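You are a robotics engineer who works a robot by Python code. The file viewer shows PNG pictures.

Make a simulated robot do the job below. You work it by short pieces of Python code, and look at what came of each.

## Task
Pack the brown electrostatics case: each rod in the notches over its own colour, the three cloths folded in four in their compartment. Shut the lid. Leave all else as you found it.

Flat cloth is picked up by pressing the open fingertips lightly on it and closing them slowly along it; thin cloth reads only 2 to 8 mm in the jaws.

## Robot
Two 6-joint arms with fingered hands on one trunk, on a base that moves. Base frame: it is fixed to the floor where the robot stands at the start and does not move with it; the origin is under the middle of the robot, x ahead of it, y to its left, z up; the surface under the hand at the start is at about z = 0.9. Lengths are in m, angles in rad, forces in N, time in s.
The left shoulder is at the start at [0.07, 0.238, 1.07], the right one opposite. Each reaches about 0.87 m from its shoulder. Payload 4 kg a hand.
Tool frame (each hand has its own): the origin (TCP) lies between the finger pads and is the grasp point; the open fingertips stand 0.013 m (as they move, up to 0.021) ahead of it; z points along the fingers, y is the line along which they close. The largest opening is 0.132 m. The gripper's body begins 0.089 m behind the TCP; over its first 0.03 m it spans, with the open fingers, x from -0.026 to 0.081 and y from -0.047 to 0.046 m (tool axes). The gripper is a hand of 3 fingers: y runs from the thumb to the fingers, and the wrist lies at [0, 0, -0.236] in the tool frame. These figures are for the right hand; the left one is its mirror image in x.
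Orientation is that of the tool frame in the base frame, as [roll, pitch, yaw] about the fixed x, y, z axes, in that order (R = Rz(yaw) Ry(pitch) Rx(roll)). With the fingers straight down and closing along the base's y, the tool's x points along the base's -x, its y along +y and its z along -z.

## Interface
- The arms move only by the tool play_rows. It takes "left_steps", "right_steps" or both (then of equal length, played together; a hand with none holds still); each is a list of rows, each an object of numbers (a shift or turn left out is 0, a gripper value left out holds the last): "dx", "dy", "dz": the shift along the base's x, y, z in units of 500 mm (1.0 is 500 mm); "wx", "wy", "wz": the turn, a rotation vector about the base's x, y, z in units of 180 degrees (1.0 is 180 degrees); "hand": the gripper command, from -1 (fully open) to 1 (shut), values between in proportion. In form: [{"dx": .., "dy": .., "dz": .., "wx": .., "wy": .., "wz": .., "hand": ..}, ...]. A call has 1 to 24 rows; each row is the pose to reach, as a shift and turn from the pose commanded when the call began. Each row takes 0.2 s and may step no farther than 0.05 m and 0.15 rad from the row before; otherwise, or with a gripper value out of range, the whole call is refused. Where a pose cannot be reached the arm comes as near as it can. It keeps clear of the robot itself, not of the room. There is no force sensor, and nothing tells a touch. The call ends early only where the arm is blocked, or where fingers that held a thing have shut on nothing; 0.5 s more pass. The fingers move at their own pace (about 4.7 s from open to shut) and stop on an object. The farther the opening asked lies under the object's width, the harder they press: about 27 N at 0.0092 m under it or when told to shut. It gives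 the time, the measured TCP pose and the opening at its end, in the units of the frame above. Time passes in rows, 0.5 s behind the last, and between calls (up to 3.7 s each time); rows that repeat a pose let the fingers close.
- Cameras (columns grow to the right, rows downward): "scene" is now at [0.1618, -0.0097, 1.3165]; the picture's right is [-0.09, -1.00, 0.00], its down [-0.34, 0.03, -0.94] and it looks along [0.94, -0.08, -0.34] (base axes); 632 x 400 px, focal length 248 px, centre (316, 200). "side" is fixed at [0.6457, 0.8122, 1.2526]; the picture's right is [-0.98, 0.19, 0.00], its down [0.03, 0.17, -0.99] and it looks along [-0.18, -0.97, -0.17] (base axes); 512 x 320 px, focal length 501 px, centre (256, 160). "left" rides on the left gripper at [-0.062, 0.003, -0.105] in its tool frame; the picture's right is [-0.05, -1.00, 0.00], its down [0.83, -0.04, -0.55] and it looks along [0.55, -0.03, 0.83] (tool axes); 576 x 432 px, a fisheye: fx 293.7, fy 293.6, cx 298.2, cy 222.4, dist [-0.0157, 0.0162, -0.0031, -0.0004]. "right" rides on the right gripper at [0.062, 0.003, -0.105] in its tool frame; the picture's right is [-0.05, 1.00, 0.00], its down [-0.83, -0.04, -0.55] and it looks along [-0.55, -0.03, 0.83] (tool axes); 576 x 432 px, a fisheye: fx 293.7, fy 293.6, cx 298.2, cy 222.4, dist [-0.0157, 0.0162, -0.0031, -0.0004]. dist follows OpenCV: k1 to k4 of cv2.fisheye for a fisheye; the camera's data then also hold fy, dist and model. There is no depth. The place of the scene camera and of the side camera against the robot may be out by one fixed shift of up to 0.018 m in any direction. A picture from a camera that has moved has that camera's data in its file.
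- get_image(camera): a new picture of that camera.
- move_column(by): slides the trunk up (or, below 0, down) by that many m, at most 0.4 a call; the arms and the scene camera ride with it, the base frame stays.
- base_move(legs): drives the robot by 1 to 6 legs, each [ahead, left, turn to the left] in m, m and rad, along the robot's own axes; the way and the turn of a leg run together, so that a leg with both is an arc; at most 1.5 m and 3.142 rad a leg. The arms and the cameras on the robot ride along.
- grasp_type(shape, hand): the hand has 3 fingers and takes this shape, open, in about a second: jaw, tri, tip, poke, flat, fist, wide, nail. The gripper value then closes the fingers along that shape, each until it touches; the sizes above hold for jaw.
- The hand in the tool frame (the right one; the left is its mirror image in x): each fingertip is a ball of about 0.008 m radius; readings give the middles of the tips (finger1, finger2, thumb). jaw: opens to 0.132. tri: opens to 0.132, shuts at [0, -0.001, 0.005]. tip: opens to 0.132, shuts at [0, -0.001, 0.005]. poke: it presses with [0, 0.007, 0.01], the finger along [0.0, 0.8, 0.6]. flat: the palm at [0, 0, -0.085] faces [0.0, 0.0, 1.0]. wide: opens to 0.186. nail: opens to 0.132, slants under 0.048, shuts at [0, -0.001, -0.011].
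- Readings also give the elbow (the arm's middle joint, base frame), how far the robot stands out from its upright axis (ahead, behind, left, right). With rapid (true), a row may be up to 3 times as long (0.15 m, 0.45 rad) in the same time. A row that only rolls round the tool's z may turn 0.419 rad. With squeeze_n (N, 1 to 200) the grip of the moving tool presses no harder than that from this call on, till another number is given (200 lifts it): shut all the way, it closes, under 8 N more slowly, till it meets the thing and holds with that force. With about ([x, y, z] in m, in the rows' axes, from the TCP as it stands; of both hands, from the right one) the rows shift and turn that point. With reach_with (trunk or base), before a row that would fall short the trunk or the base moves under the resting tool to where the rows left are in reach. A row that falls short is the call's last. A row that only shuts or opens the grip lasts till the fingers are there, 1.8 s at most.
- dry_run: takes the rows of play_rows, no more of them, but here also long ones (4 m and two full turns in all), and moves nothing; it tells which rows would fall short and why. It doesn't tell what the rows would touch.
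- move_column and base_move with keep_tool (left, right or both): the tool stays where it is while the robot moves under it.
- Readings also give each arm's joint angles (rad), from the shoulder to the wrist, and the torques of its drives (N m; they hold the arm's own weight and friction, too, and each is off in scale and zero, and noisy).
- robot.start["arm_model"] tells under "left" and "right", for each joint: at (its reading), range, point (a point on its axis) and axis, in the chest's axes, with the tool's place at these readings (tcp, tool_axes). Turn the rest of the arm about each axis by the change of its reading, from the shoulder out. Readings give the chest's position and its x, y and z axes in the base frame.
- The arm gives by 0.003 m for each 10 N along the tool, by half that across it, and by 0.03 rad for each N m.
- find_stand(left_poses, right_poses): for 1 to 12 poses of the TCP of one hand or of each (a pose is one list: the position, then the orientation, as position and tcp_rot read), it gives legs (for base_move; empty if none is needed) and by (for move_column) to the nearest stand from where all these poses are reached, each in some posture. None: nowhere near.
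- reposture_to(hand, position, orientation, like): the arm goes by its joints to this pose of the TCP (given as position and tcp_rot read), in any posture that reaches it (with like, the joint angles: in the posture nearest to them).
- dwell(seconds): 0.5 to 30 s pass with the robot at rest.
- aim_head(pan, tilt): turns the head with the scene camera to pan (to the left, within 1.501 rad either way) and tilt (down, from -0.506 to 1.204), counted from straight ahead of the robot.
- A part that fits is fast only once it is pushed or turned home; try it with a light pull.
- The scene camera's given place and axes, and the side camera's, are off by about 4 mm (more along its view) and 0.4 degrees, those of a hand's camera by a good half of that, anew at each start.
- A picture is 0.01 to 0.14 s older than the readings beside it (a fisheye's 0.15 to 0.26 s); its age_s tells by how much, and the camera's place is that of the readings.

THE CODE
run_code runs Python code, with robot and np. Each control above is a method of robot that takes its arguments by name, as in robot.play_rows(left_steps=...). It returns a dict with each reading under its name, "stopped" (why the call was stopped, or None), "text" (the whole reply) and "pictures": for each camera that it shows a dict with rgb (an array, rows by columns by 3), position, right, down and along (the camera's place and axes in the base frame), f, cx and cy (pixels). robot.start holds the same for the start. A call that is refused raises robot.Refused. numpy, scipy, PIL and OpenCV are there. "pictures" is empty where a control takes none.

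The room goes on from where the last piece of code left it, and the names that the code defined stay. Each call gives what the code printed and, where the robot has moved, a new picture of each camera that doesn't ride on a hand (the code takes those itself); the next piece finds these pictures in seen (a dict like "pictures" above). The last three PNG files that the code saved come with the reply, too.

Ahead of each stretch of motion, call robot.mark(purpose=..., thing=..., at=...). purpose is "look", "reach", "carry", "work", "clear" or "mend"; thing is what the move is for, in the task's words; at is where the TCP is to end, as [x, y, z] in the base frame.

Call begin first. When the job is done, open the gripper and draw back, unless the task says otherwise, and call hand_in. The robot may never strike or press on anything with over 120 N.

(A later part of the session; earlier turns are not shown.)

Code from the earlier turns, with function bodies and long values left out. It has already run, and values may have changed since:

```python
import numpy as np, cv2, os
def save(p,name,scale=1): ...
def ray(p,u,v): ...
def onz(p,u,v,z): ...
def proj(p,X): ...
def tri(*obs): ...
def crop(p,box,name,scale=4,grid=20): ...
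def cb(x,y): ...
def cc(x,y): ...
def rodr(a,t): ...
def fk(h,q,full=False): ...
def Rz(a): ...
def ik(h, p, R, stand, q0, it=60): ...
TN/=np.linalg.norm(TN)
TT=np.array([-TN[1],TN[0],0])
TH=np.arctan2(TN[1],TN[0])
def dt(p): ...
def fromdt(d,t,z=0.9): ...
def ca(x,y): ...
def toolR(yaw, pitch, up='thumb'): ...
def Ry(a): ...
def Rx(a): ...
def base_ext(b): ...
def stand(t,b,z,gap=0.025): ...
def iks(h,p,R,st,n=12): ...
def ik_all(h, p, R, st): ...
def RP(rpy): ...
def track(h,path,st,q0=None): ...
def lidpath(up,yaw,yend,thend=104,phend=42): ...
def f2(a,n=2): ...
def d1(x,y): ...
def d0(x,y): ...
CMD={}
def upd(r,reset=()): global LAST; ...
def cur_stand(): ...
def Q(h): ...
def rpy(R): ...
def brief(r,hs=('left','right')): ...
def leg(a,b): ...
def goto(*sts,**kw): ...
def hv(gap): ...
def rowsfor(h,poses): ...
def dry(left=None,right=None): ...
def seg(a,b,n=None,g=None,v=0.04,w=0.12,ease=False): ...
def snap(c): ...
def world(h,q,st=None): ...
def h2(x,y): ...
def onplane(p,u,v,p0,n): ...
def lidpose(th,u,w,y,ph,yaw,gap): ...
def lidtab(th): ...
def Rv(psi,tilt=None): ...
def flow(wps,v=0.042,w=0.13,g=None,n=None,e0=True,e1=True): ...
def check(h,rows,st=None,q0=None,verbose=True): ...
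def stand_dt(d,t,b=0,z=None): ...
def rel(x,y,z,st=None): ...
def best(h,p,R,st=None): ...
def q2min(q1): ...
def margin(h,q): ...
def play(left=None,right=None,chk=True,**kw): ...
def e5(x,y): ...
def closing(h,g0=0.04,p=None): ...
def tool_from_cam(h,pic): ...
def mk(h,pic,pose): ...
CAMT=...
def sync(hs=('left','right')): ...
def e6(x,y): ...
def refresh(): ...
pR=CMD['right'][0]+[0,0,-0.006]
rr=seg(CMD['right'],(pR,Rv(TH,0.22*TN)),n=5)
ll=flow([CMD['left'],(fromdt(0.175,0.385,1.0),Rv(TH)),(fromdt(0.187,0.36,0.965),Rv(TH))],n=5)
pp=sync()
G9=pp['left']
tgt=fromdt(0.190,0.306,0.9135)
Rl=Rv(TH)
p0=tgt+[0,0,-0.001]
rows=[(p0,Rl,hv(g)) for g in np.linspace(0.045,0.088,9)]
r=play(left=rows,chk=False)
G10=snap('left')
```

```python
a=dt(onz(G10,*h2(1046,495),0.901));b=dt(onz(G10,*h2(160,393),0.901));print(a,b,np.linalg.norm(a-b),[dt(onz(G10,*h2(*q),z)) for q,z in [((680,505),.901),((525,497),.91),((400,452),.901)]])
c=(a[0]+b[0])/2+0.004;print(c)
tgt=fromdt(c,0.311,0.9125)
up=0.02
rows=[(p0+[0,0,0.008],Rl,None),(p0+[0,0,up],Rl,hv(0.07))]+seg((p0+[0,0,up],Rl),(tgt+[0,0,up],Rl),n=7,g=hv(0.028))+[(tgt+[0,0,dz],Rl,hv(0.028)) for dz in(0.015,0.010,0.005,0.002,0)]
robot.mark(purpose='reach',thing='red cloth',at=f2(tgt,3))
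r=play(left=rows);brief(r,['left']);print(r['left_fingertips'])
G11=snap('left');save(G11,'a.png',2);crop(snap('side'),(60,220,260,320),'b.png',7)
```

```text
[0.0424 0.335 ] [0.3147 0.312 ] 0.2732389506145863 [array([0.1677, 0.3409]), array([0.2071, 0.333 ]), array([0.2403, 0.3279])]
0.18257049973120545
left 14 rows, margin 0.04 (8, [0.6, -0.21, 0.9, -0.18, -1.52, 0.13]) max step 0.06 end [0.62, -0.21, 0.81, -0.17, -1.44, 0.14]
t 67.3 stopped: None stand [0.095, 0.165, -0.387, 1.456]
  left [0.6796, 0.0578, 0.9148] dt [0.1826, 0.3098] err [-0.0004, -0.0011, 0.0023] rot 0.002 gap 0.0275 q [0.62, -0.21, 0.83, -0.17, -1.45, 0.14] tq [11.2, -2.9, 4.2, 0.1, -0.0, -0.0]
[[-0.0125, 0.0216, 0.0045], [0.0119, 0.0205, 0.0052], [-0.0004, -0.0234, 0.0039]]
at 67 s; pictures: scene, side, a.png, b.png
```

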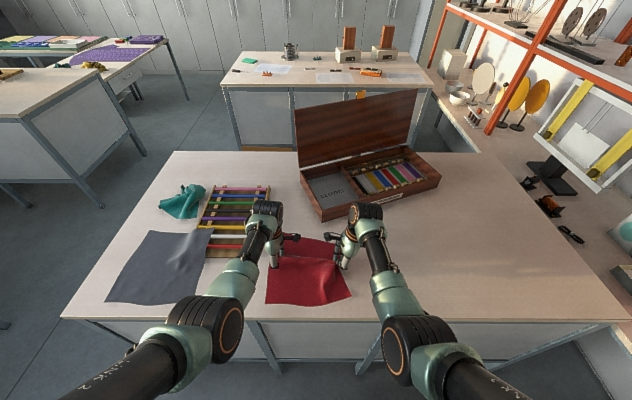

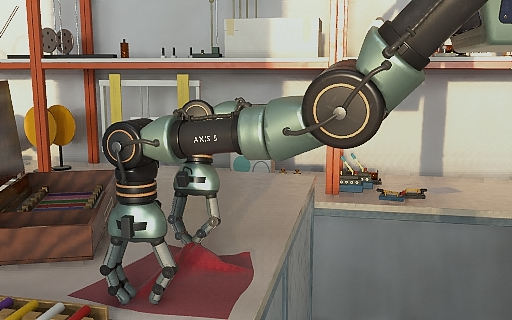

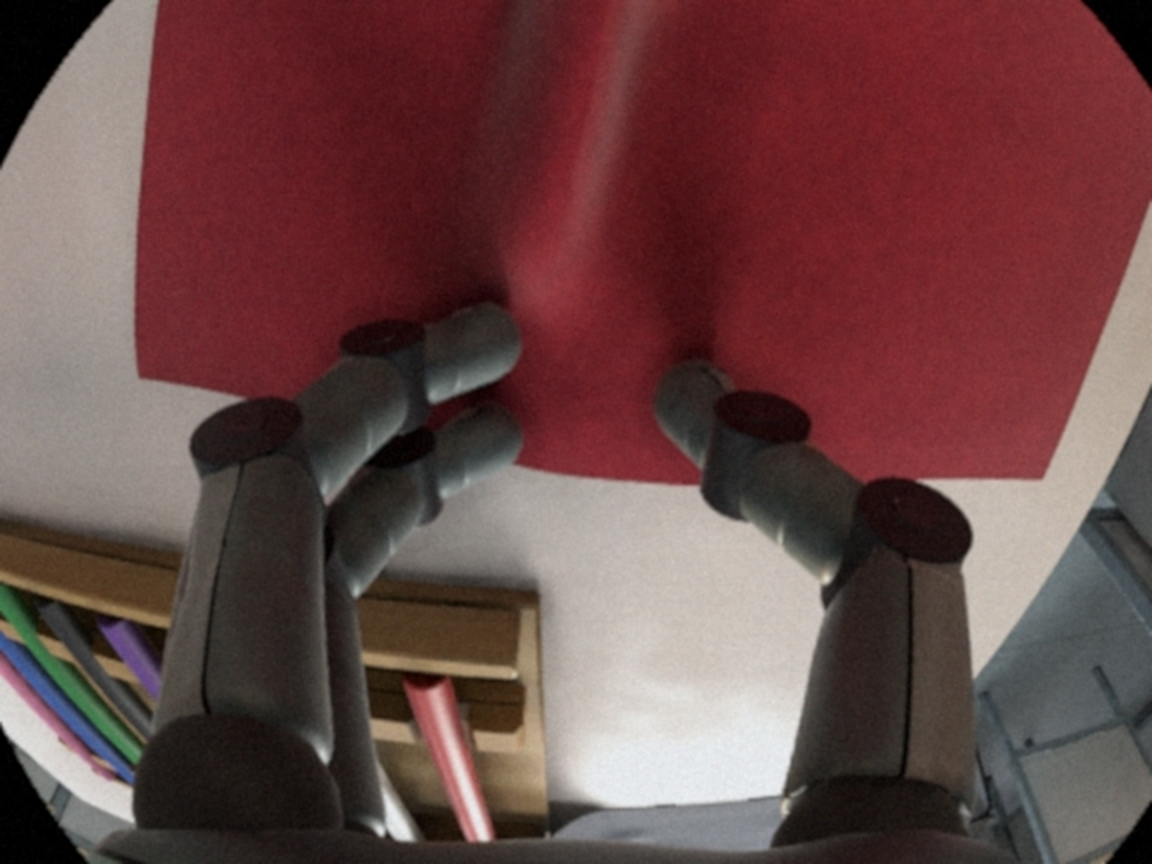

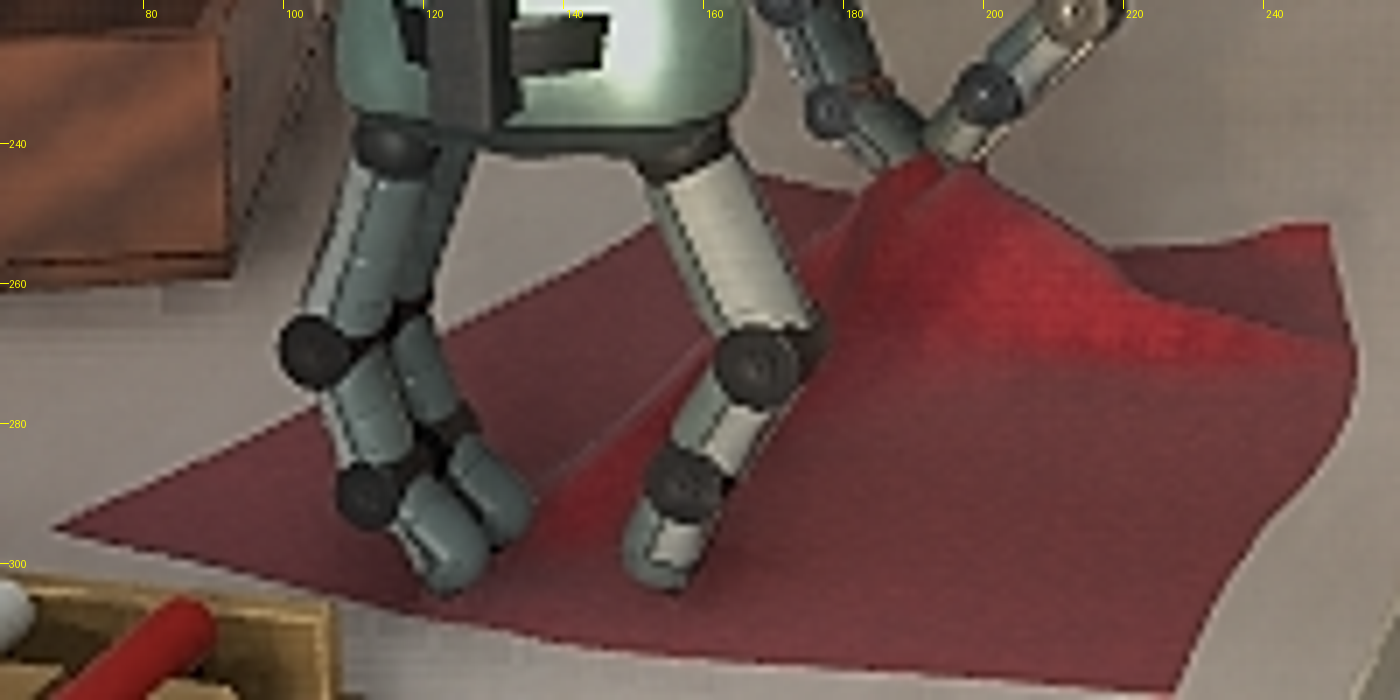

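```python
a=dt(onz(G11,*h2(1043,479),0.901));b=dt(onz(G11,*h2(139,377),0.901));print(a,b,np.linalg.norm(a-b))
robot.mark(purpose='work',thing='red cloth',at=f2(tgt+[0,0,0.022],3))
r=play(left=closing('left',0.028),chk=False);brief(r,['left']);print(r['left_fingertips'])
crop(snap('side'),(60,220,260,320),'b.png',7)
p0,R0=CMD['left']
r=play(left=[(p0+[0,0,dz],R0,None) for dz in(0.004,0.012,0.022)]);brief(r,['left'])
G12=snap('left');save(G12,'a.png',2);crop(snap('side'),(60,220,260,320),'c.png',7)
```

```text
[0.0384 0.3345] [0.3132 0.3119] 0.27569904647004534
t 69.7 stopped: None stand [0.096, 0.165, -0.387, 1.456]
  left [0.6788, 0.058, 0.9134] dt [0.1818, 0.3097] err [-0.0012, -0.0009, 0.0009] rot 0.002 gap 0.0053 q [0.62, -0.21, 0.83, -0.17, -1.45, 0.14] tq [13.1, -3.7, 5.3, -0.1, 0.0, -0.1]
[[-0.0113, 0.0051, 0.0024], [0.0119, 0.0049, 0.0035], [-0.0002, -0.0031, -0.0001]]
left 3 rows, margin 0.04 (2, [0.6, -0.22, 0.92, -0.18, -1.53, 0.13]) max step 0.04 end [0.6, -0.22, 0.92, -0.18, -1.53, 0.13]
t 70.7 stopped: None stand [0.096, 0.165, -0.387, 1.456]
  left [0.6778, 0.0584, 0.9355] dt [0.1807, 0.3097] err [-0.0022, -0.0005, 0.001] rot 0.003 gap 0.0051 q [0.59, -0.22, 0.94, -0.18, -1.54, 0.13] tq [13.6, -3.7, 5.4, -0.1, 0.1, -0.0]
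at 71 s; pictures: scene, side, b.png, a.png, c.png
```

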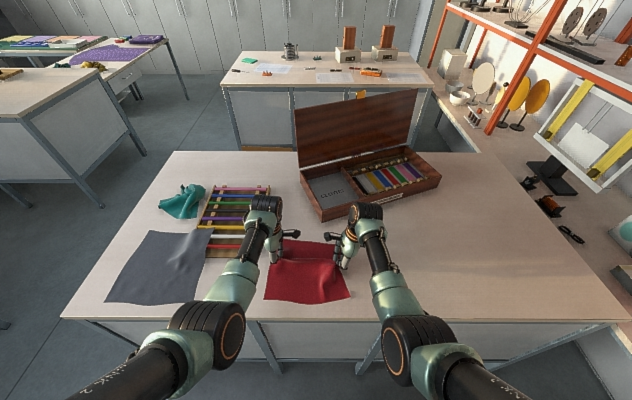

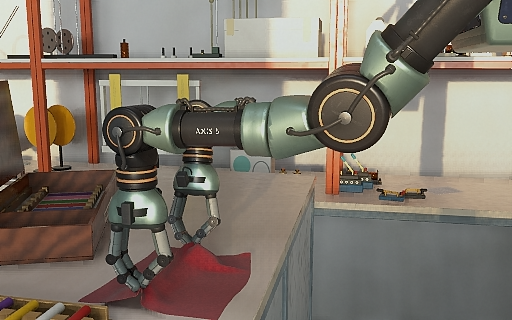

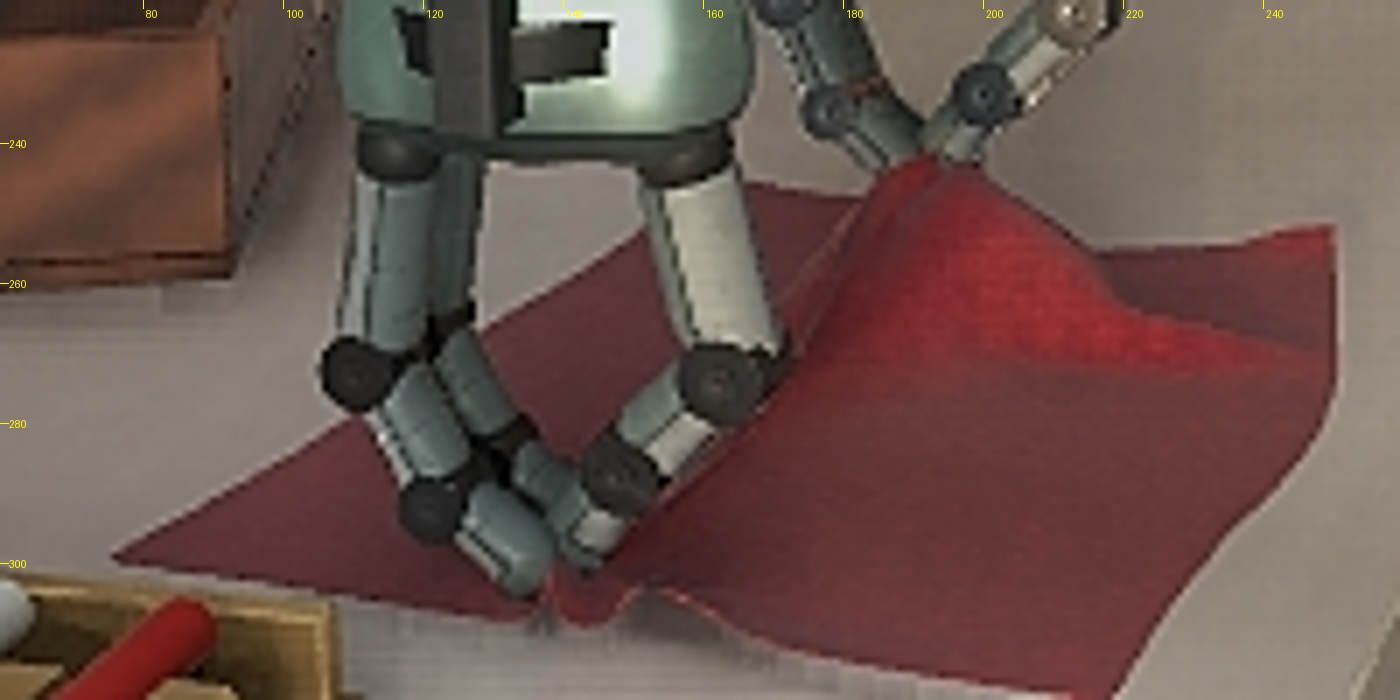

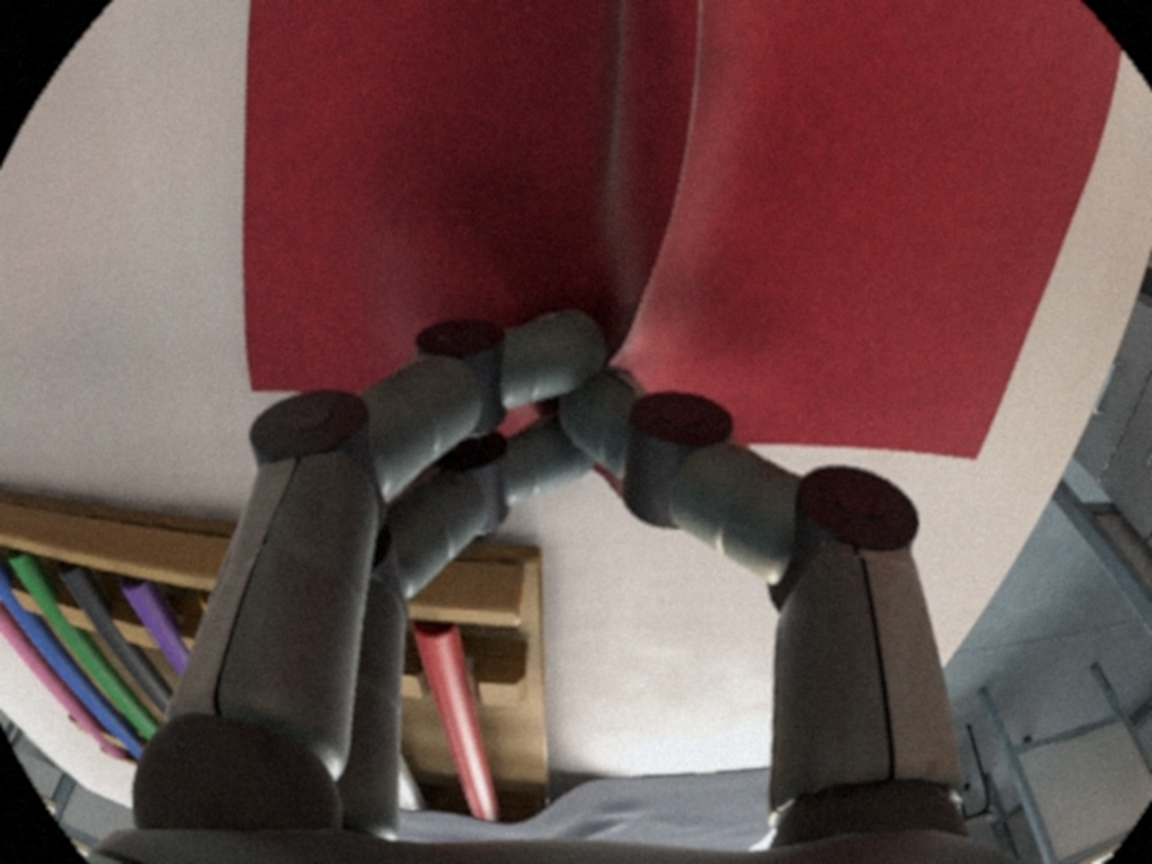

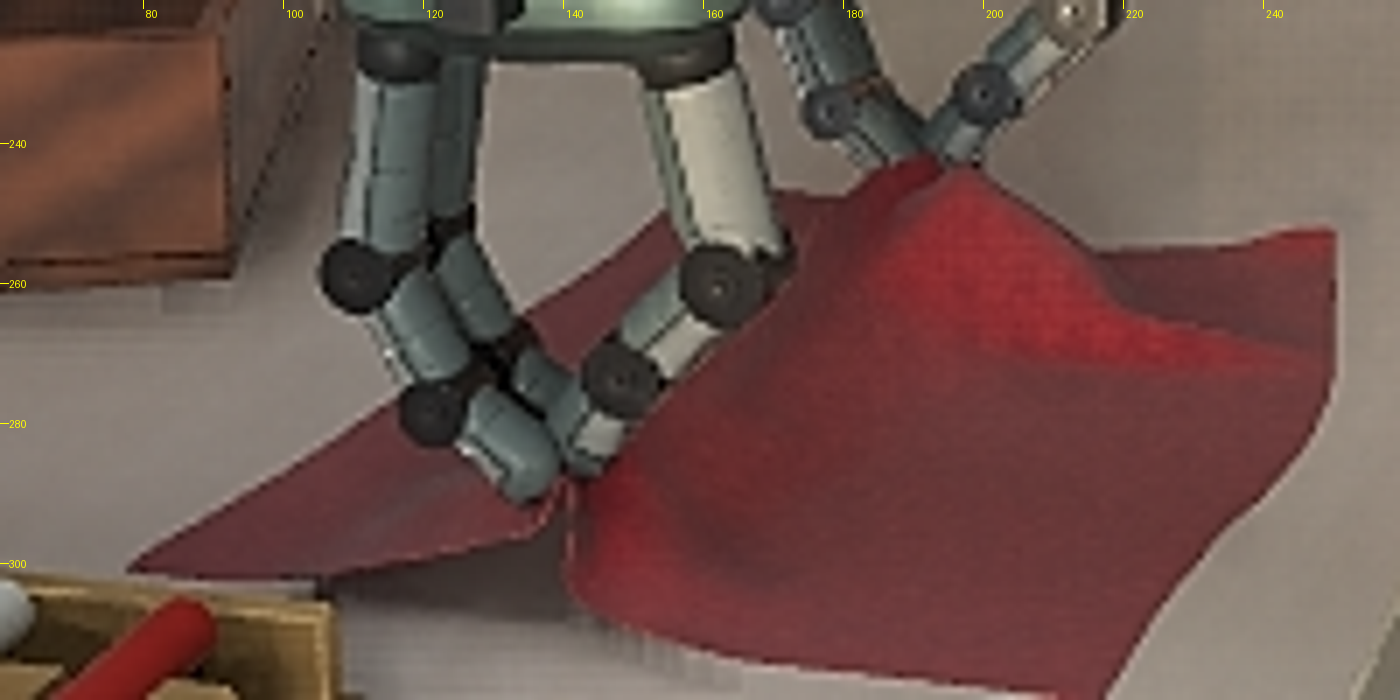

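```python
tl=0.25
def pair(d,tc,z,sep=0.222,tl=0.25,pitch=0.0):
    return ((fromdt(d,tc+sep/2,z),Rv(TH,-tl*TN-pitch*TT)),(fromdt(d,tc-sep/2,z),Rv(TH,tl*TN-pitch*TT)))
W=[pair(0.185,0.2,0.975,0.215,0.16),pair(0.21,0.196,1.04,0.222,0.22),pair(0.255,0.194,1.078,0.222,0.25)]
ll=flow([CMD['left']]+[w[0] for w in W],n=12);rr=flow([CMD['right']]+[w[1] for w in W],n=12)
robot.mark(purpose='work',thing='red cloth',at=f2(rr[-1][0],3))
r=play(left=ll,right=rr);brief(r)
crop(snap('side'),(40,130,260,320),'b.png',5);crop(snap('scene'),(220,160,420,330),'a.png',5)
```

```text
left 12 rows, margin 0.04 (0, [0.59, -0.21, 0.94, -0.15, -1.54, 0.12]) max step 0.09 end [0.91, -0.11, 0.83, 0.18, -1.72, 0.12]
right 12 rows, margin 0.03 (0, [0.53, -0.21, 1.02, 0.03, -1.55, 0.1]) max step 0.08 end [0.91, -0.13, 0.82, 0.17, -1.71, 0.13]
t 73.6 stopped: None stand [0.097, 0.165, -0.387, 1.456]
  left [0.7426, 0.0238, 1.0795] dt [0.2538, 0.3021] err [-0.0022, -0.0023, 0.0015] rot 0.001 gap 0.0048 q [0.9, -0.12, 0.86, 0.18, -1.73, 0.12] tq [16.3, 0.9, 6.3, -0.5, -0.0, -0.1]
  right [0.6622, -0.179, 1.0787] dt [0.2558, 0.0839] err [0.0011, 0.0005, 0.0007] rot 0.002 gap 0.0058 q [0.92, -0.13, 0.83, 0.17, -1.71, 0.13] tq [13.0, 0.6, 7.0, -0.6, -0.2, 0.0]
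at 74 s; pictures: scene, side, b.png, a.png
```

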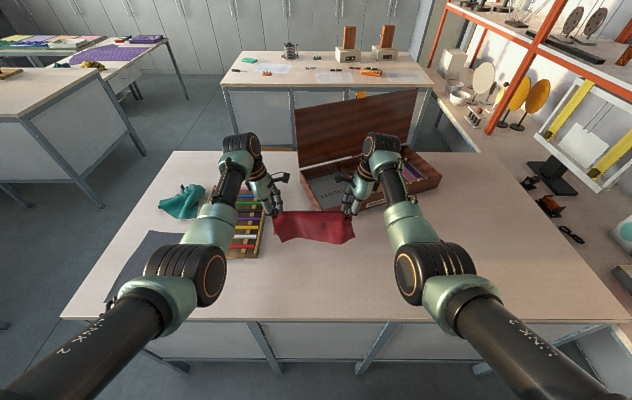

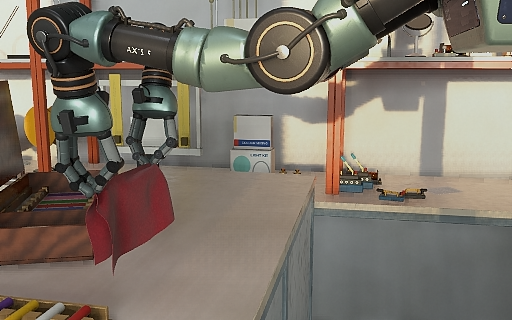

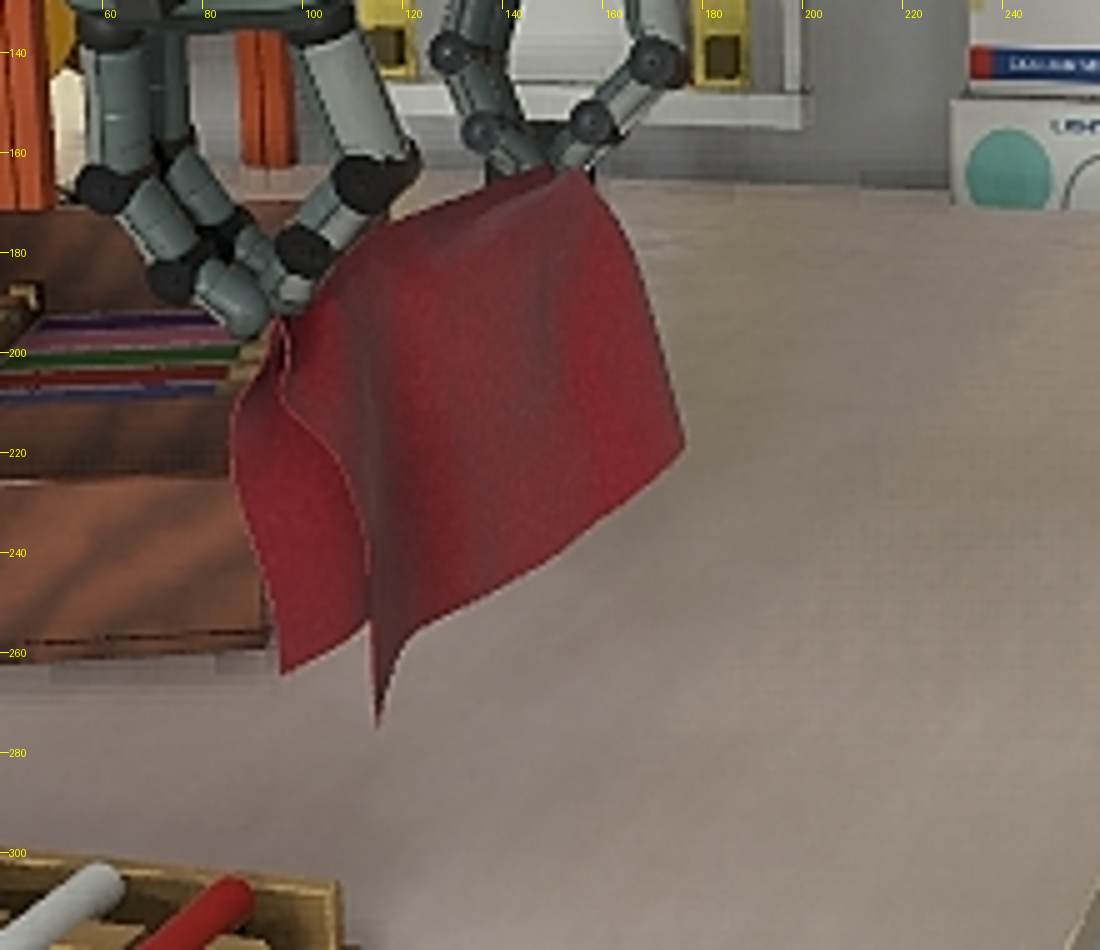

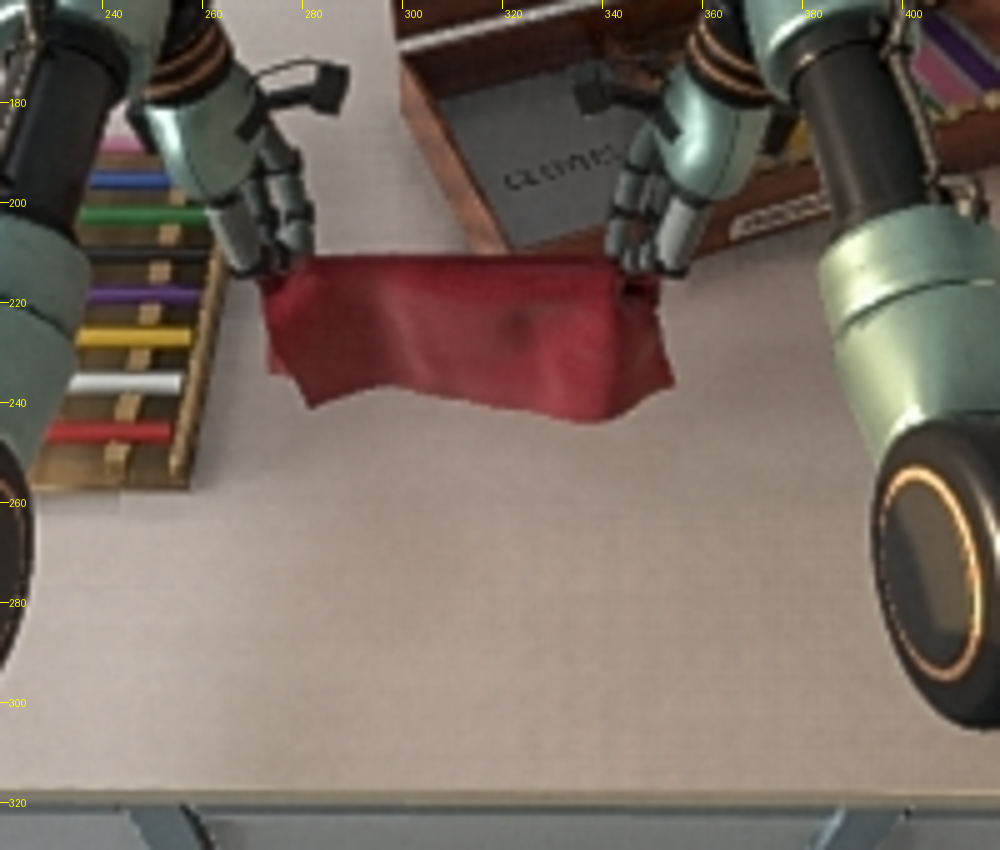

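```python
W=[pair(0.243,0.19,1.056,0.224,0.25),pair(0.205,0.19,1.028,0.224,0.27),pair(0.15,0.19,0.98,0.224,0.30),pair(0.105,0.19,0.937,0.224,0.31),pair(0.085,0.19,0.924,0.224,0.31)]
ll=flow([CMD['left']]+[w[0] for w in W],n=14);rr=flow([CMD['right']]+[w[1] for w in W],n=14)
robot.mark(purpose='work',thing='red cloth',at=f2(rr[-1][0],3))
r=play(left=ll,right=rr);brief(r)
crop(snap('side'),(90,200,280,320),'b.png',6);crop(snap('scene'),(220,200,420,330),'a.png',5)
```

```text
left 14 rows, margin 0.04 (13, [0.21, -0.13, 1.44, 0.18, -1.65, 0.04]) max step 0.09 end [0.21, -0.13, 1.44, 0.18, -1.65, 0.04]
right 14 rows, margin 0.03 (13, [0.21, -0.14, 1.44, 0.17, -1.65, 0.04]) max step 0.09 end [0.21, -0.14, 1.44, 0.17, -1.65, 0.04]
t 77.5 stopped: None stand [0.094, 0.165, -0.387, 1.456]
  left [0.5838, 0.0847, 0.9257] dt [0.0838, 0.2986] err [-0.0024, -0.0027, 0.0017] rot 0.002 gap 0.0046 q [0.22, -0.14, 1.45, 0.17, -1.65, 0.04] tq [9.2, 0.6, 5.8, -0.8, 0.0, -0.1]
  right [0.5021, -0.1193, 0.9255] dt [0.085, 0.0788] err [0.0003, 0.0008, 0.0015] rot 0.004 gap 0.0058 q [0.22, -0.14, 1.44, 0.18, -1.65, 0.04] tq [7.3, 0.4, 7.1, -1.1, -0.1, -0.0]
at 78 s; pictures: scene, side, b.png, a.png
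```

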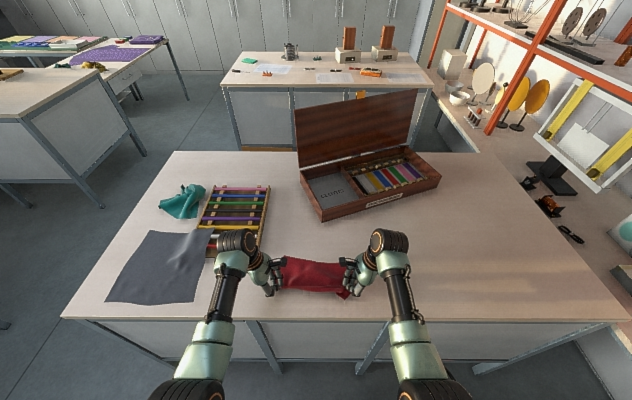

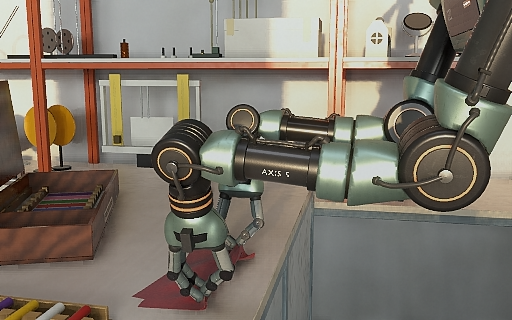

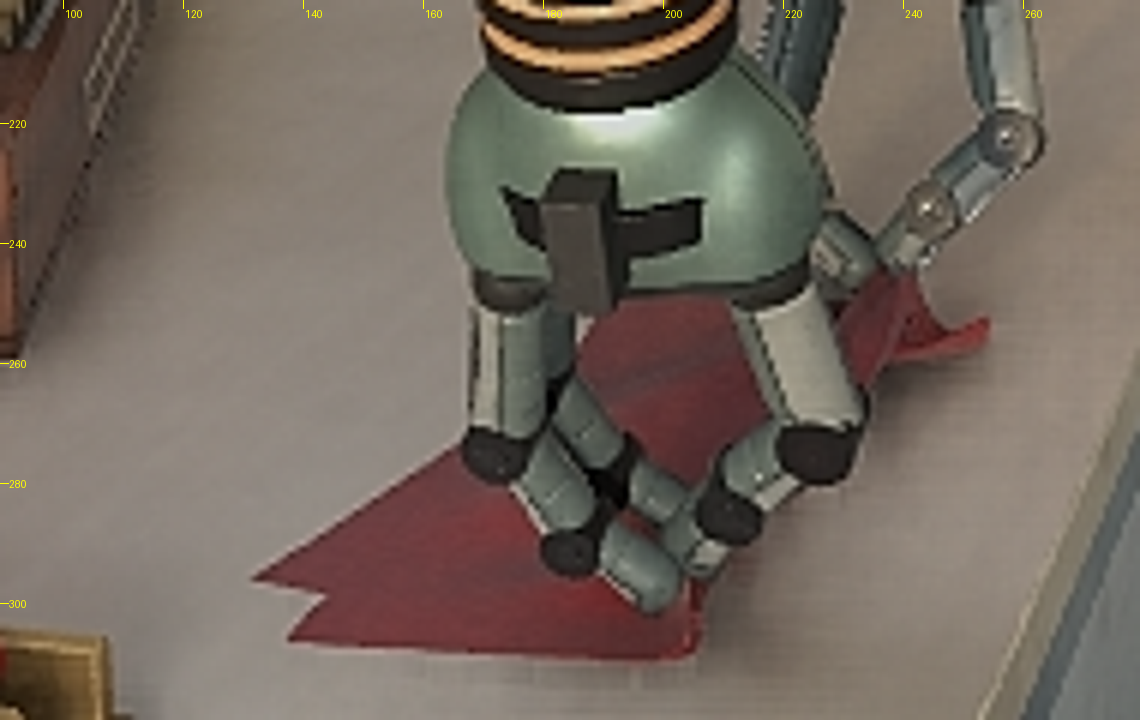

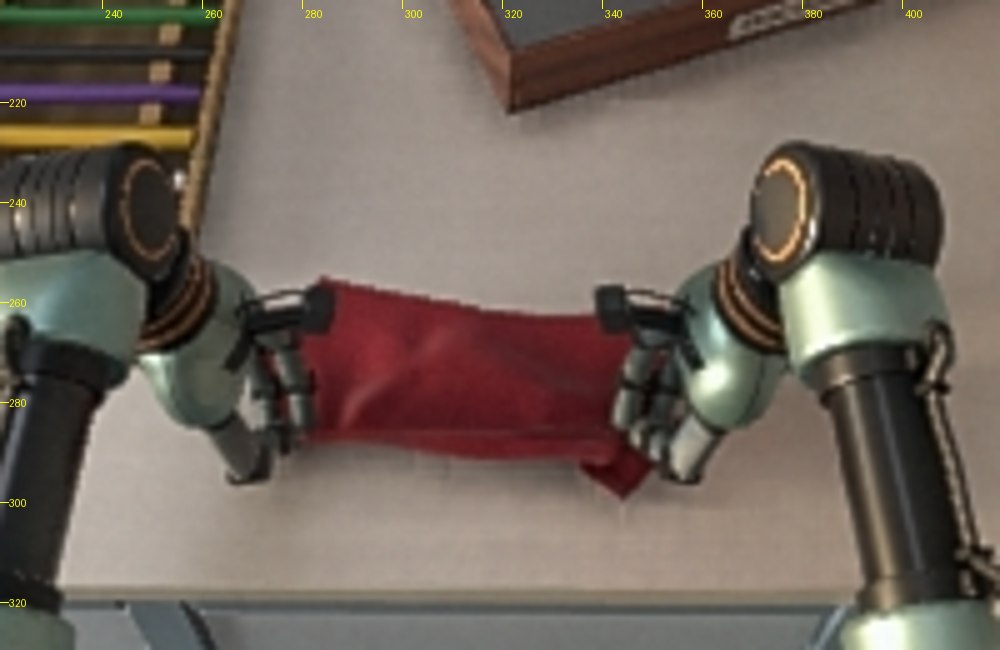

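```python
Hh=snap('right');Gh=snap('left');save(Hh,'a.png',2);save(Gh,'b.png',2)
```

```text
at 78 s; pictures: a.png, b.png
```

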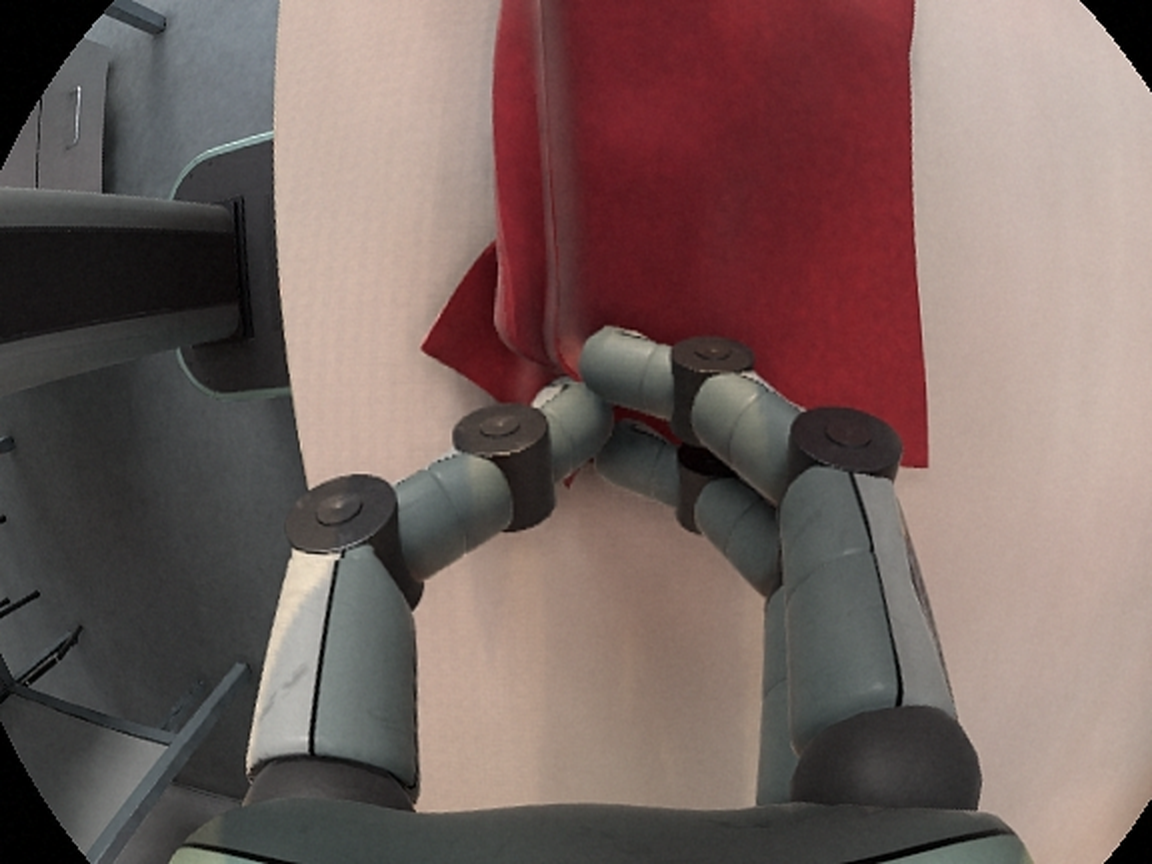

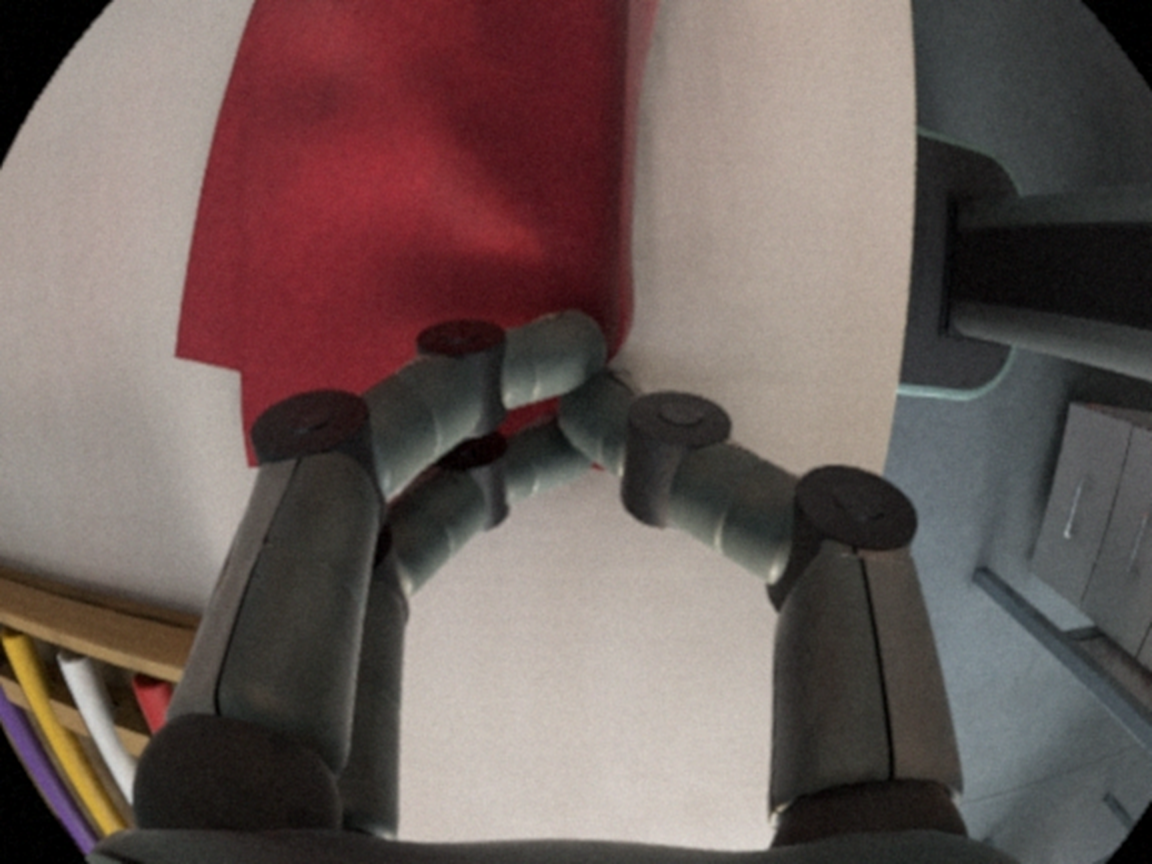

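```python
W=[pair(0.11,0.19,0.97,0.223,0.27),pair(0.17,0.19,1.04,0.222,0.12),pair(0.20,0.19,1.07,0.222,0.0)]
ll=flow([CMD['left']]+[w[0] for w in W],n=9);rr=flow([CMD['right']]+[w[1] for w in W],n=9)
robot.mark(purpose='mend',thing='red cloth',at=f2(fromdt(-0.04,0.08,0.93),3))
r=play(left=ll,right=rr);brief(r)
crop(snap('side'),(60,130,280,320),'b.png',5);crop(snap('scene'),(220,160,420,330),'a.png',5)
```

```text
left 9 rows, margin 0.0 (4, [0.45, -0.2, 1.4, 0.02, -1.84, 0.09]) max step 0.08 end [0.71, -0.27, 1.16, -0.21, -1.87, 0.11]
right 9 rows, margin -0.0 (4, [0.45, -0.2, 1.39, 0.01, -1.83, 0.09]) max step 0.08 end [0.71, -0.27, 1.15, -0.22, -1.87, 0.11]
Traceback (most recent call last):
  File "code43", line 5, in <module>
    r=play(left=ll,right=rr);brief(r)
  File "code28", line 14, in play
    assert t.startswith('every row'),t
           ~~~~~~~~~~~~^^^^^^^^^^^^^
AssertionError: left hand would fall short: row 4, 5, 6, 7, 8, 9 (row 4: the arm would meet the robot's body; short by 0.016 m and 0.017 rad; another posture of the arm reaches the last pose; with reach_with the robot looks for a place from which the rows are in reach)
left fingertips at the last pose, as now bent (base frame): [[0.691, 0.029, 1.068], [0.7, 0.051, 1.068], [0.688, 0.043, 1.071]]
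right fingertips at the last pose, as now bent (base frame): [[0.619, -0.154, 1.067], [0.612, -0.177, 1.067], [0.605, -0.161, 1.069]]
at 78 s; pictures: scene, side
```

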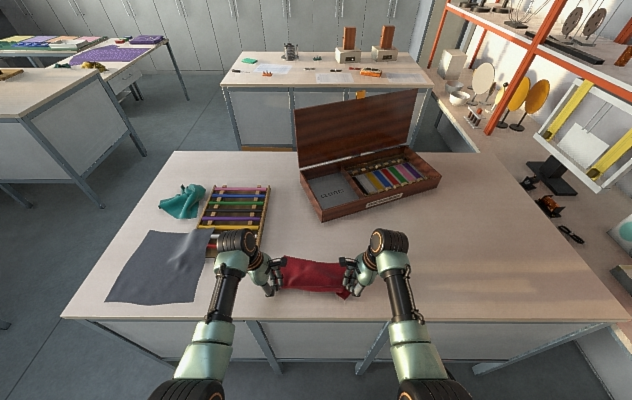

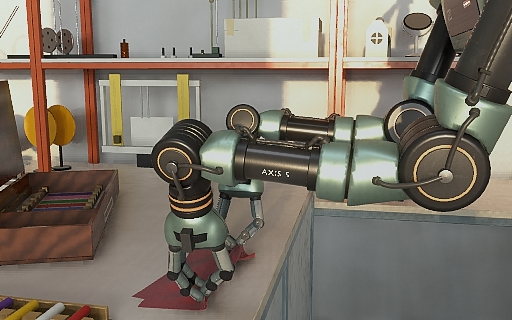

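```python
def q2min(q1): return np.interp(q1,[0.3,0.43,0.54,0.71,1.12],[-0.16,-0.18,-0.215,-0.265,-0.36])
W=[pair(0.115,0.19,0.97,0.223,0.30),pair(0.175,0.19,1.04,0.222,0.2),pair(0.212,0.19,1.07,0.222,0.03)]
ll=flow([CMD['left']]+[w[0] for w in W],n=9);rr=flow([CMD['right']]+[w[1] for w in W],n=9)
r=play(left=ll,right=rr);brief(r)
crop(snap('side'),(60,130,280,320),'b.png',5);crop(snap('scene'),(220,160,420,330),'a.png',5)
```

```text
left 9 rows, margin 0.02 (1, [0.29, -0.14, 1.44, 0.18, -1.72, 0.07]) max step 0.09 end [0.75, -0.24, 1.09, -0.15, -1.84, 0.12]
right 9 rows, margin 0.02 (1, [0.29, -0.14, 1.44, 0.17, -1.72, 0.07]) max step 0.09 end [0.75, -0.25, 1.08, -0.16, -1.84, 0.13]
t 79.8 stopped: None stand [0.097, 0.165, -0.387, 1.456]
  left [0.7012, 0.0367, 1.0719] dt [0.2106, 0.2984] err [-0.0023, -0.0019, 0.0019] rot 0.006 gap 0.0044 q [0.74, -0.25, 1.11, -0.15, -1.86, 0.12] tq [14.3, -1.0, 6.0, -1.0, -0.1, -0.1]
  right [0.6201, -0.1663, 1.0714] dt [0.212, 0.0798] err [0.0003, 0.0007, 0.0014] rot 0.005 gap 0.0056 q [0.74, -0.25, 1.11, -0.16, -1.85, 0.12] tq [11.3, -0.4, 7.3, -1.4, -0.2, -0.0]
at 80 s; pictures: scene, side, b.png, a.png
```

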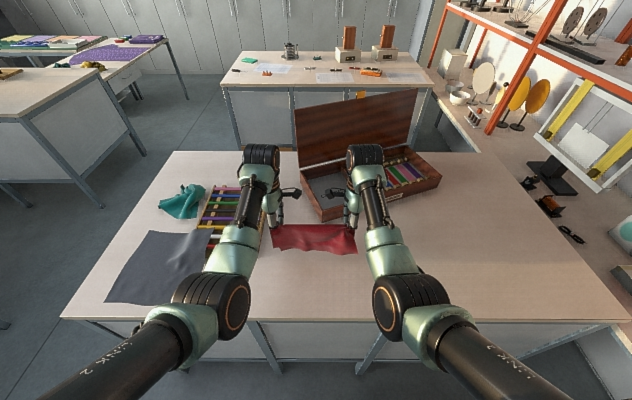

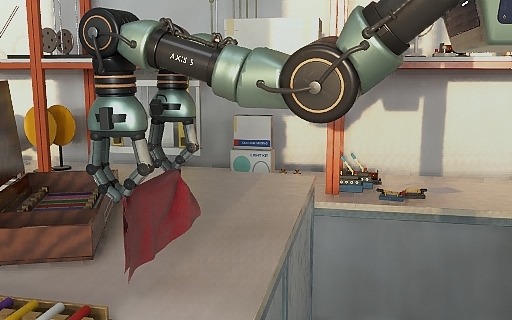

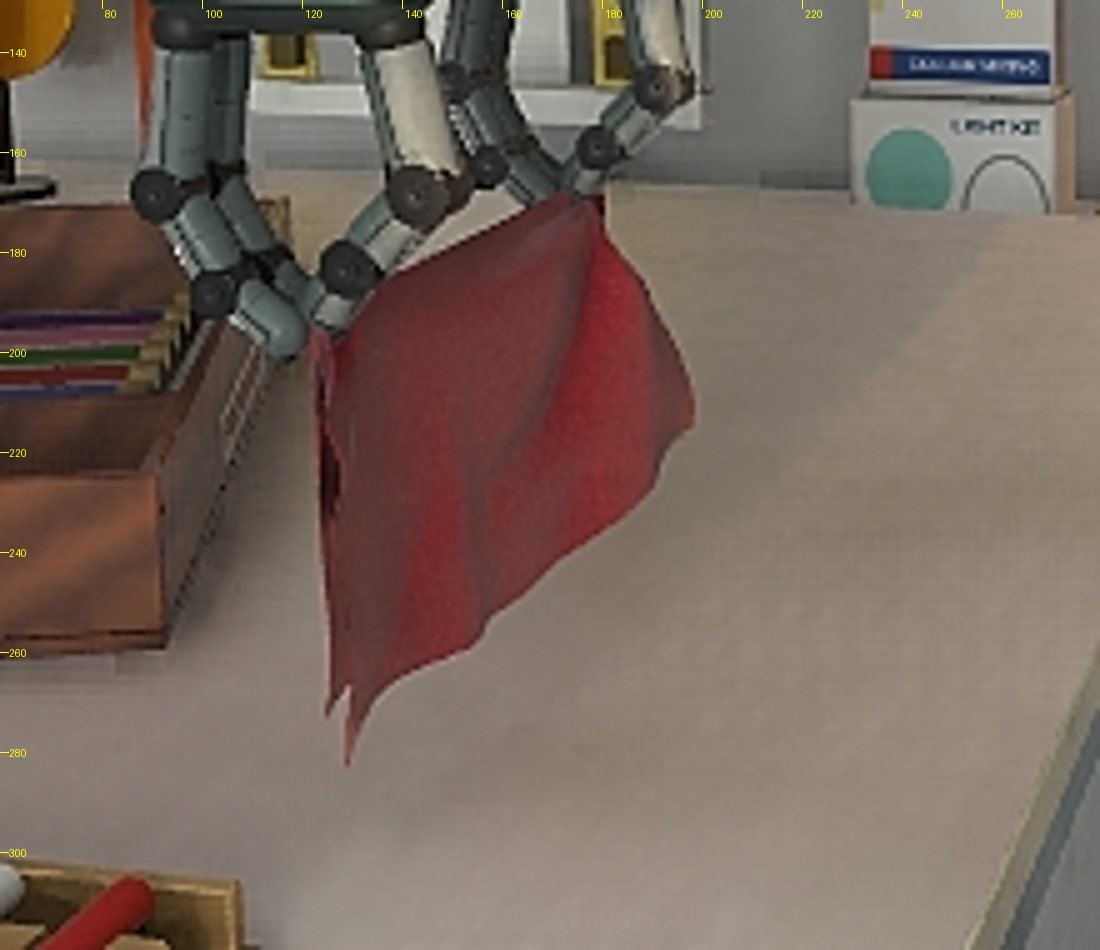

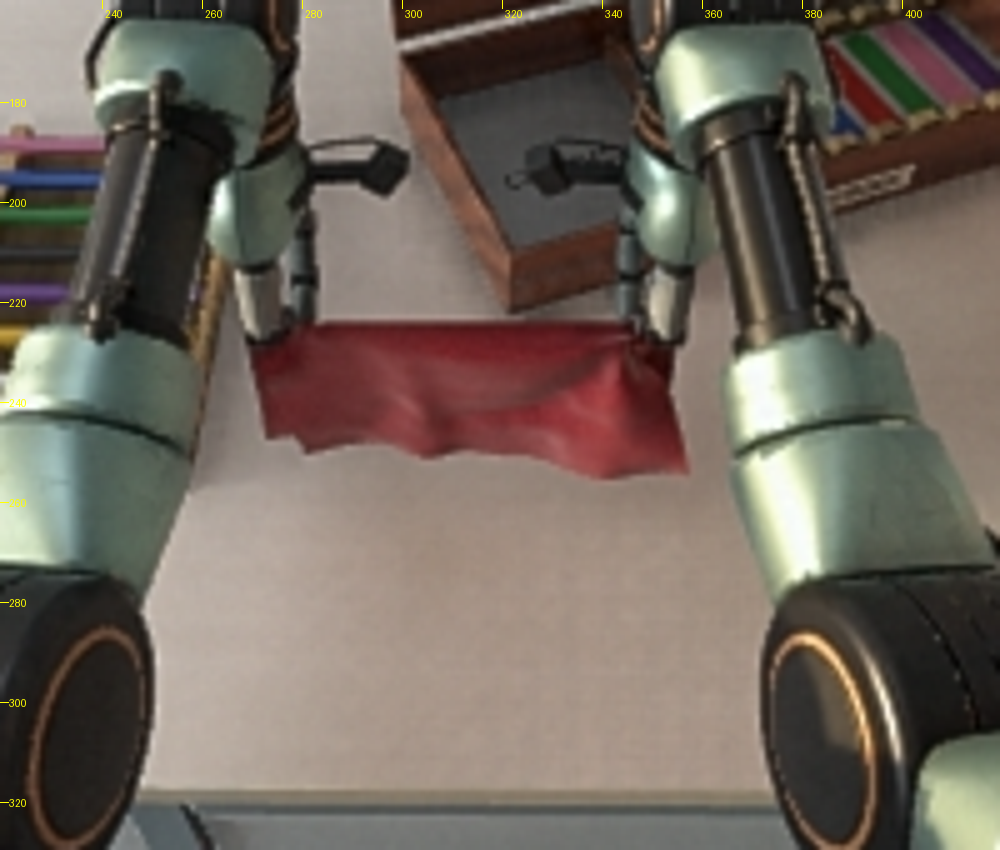

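```python
robot.mark(purpose='work',thing='red cloth',at=f2(fromdt(0.19,0.08,0.925),3))
r=goto(stand_dt(-0.398-0.245,0.188));brief(r)
def pairrel(X,z,sep=0.216,tl=0.03,yc=0.0):
    st=cur_stand();n=Rz(st[2])[:,0]
    return ((rel(X,yc+sep/2,z),Rv(st[2],-tl*n)),(rel(X,yc-sep/2,z),Rv(st[2],tl*n)))
W=[pairrel(0.60,1.0,0.215,0.04),pairrel(0.585,0.935,0.214,0.04)]
ll=flow([CMD['left']]+[w[0] for w in W],n=6);rr=flow([CMD['right']]+[w[1] for w in W],n=6)
r=play(left=ll,right=rr);brief(r)
crop(snap('side'),(200,170,420,320),'b.png',5);crop(snap('scene'),(220,180,420,330),'a.png',5)
```

```text
t 82.8 stopped: None stand [-0.134, 0.257, -0.382, 1.456]
  left [0.4723, 0.1312, 1.0725] dt [-0.037, 0.2996] err [0.0, 0.0, 0.0] rot 0.0 gap 0.0044 q [0.74, -0.25, 1.11, -0.15, -1.86, 0.12] tq [15.4, -0.3, 5.8, -0.8, 0.0, 0.0]
  right [0.3921, -0.0718, 1.0723] dt [-0.0348, 0.0814] err [0.0, 0.0, 0.0] rot 0.0 gap 0.0056 q [0.74, -0.25, 1.11, -0.16, -1.85, 0.12] tq [12.0, -0.2, 6.9, -1.1, -0.1, 0.0]
left 6 rows, margin 0.02 (4, [0.63, -0.23, 0.9, -0.14, -1.54, 0.14]) max step 0.07 end [0.62, -0.22, 0.87, -0.14, -1.51, 0.14]
right 6 rows, margin 0.02 (4, [0.63, -0.23, 0.9, -0.14, -1.54, 0.14]) max step 0.07 end [0.62, -0.22, 0.87, -0.14, -1.51, 0.14]
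t 85.1 stopped: None stand [-0.131, 0.256, -0.382, 1.456]
  left [0.4505, 0.1371, 0.9336] dt [-0.0595, 0.2969] err [0.0015, -0.0009, -0.0014] rot 0.004 gap 0.0044 q [0.62, -0.22, 0.88, -0.14, -1.51, 0.14] tq [13.6, -3.2, 6.1, -0.1, -0.0, -0.0]
  right [0.3711, -0.0614, 0.9341] dt [-0.0581, 0.0831] err [0.0019, -0.0008, -0.0009] rot 0.006 gap 0.0056 q [0.63, -0.22, 0.87, -0.14, -1.51, 0.14] tq [10.8, -3.0, 7.1, -0.1, -0.2, -0.0]
at 86 s; pictures: scene, side, b.png, a.png
```

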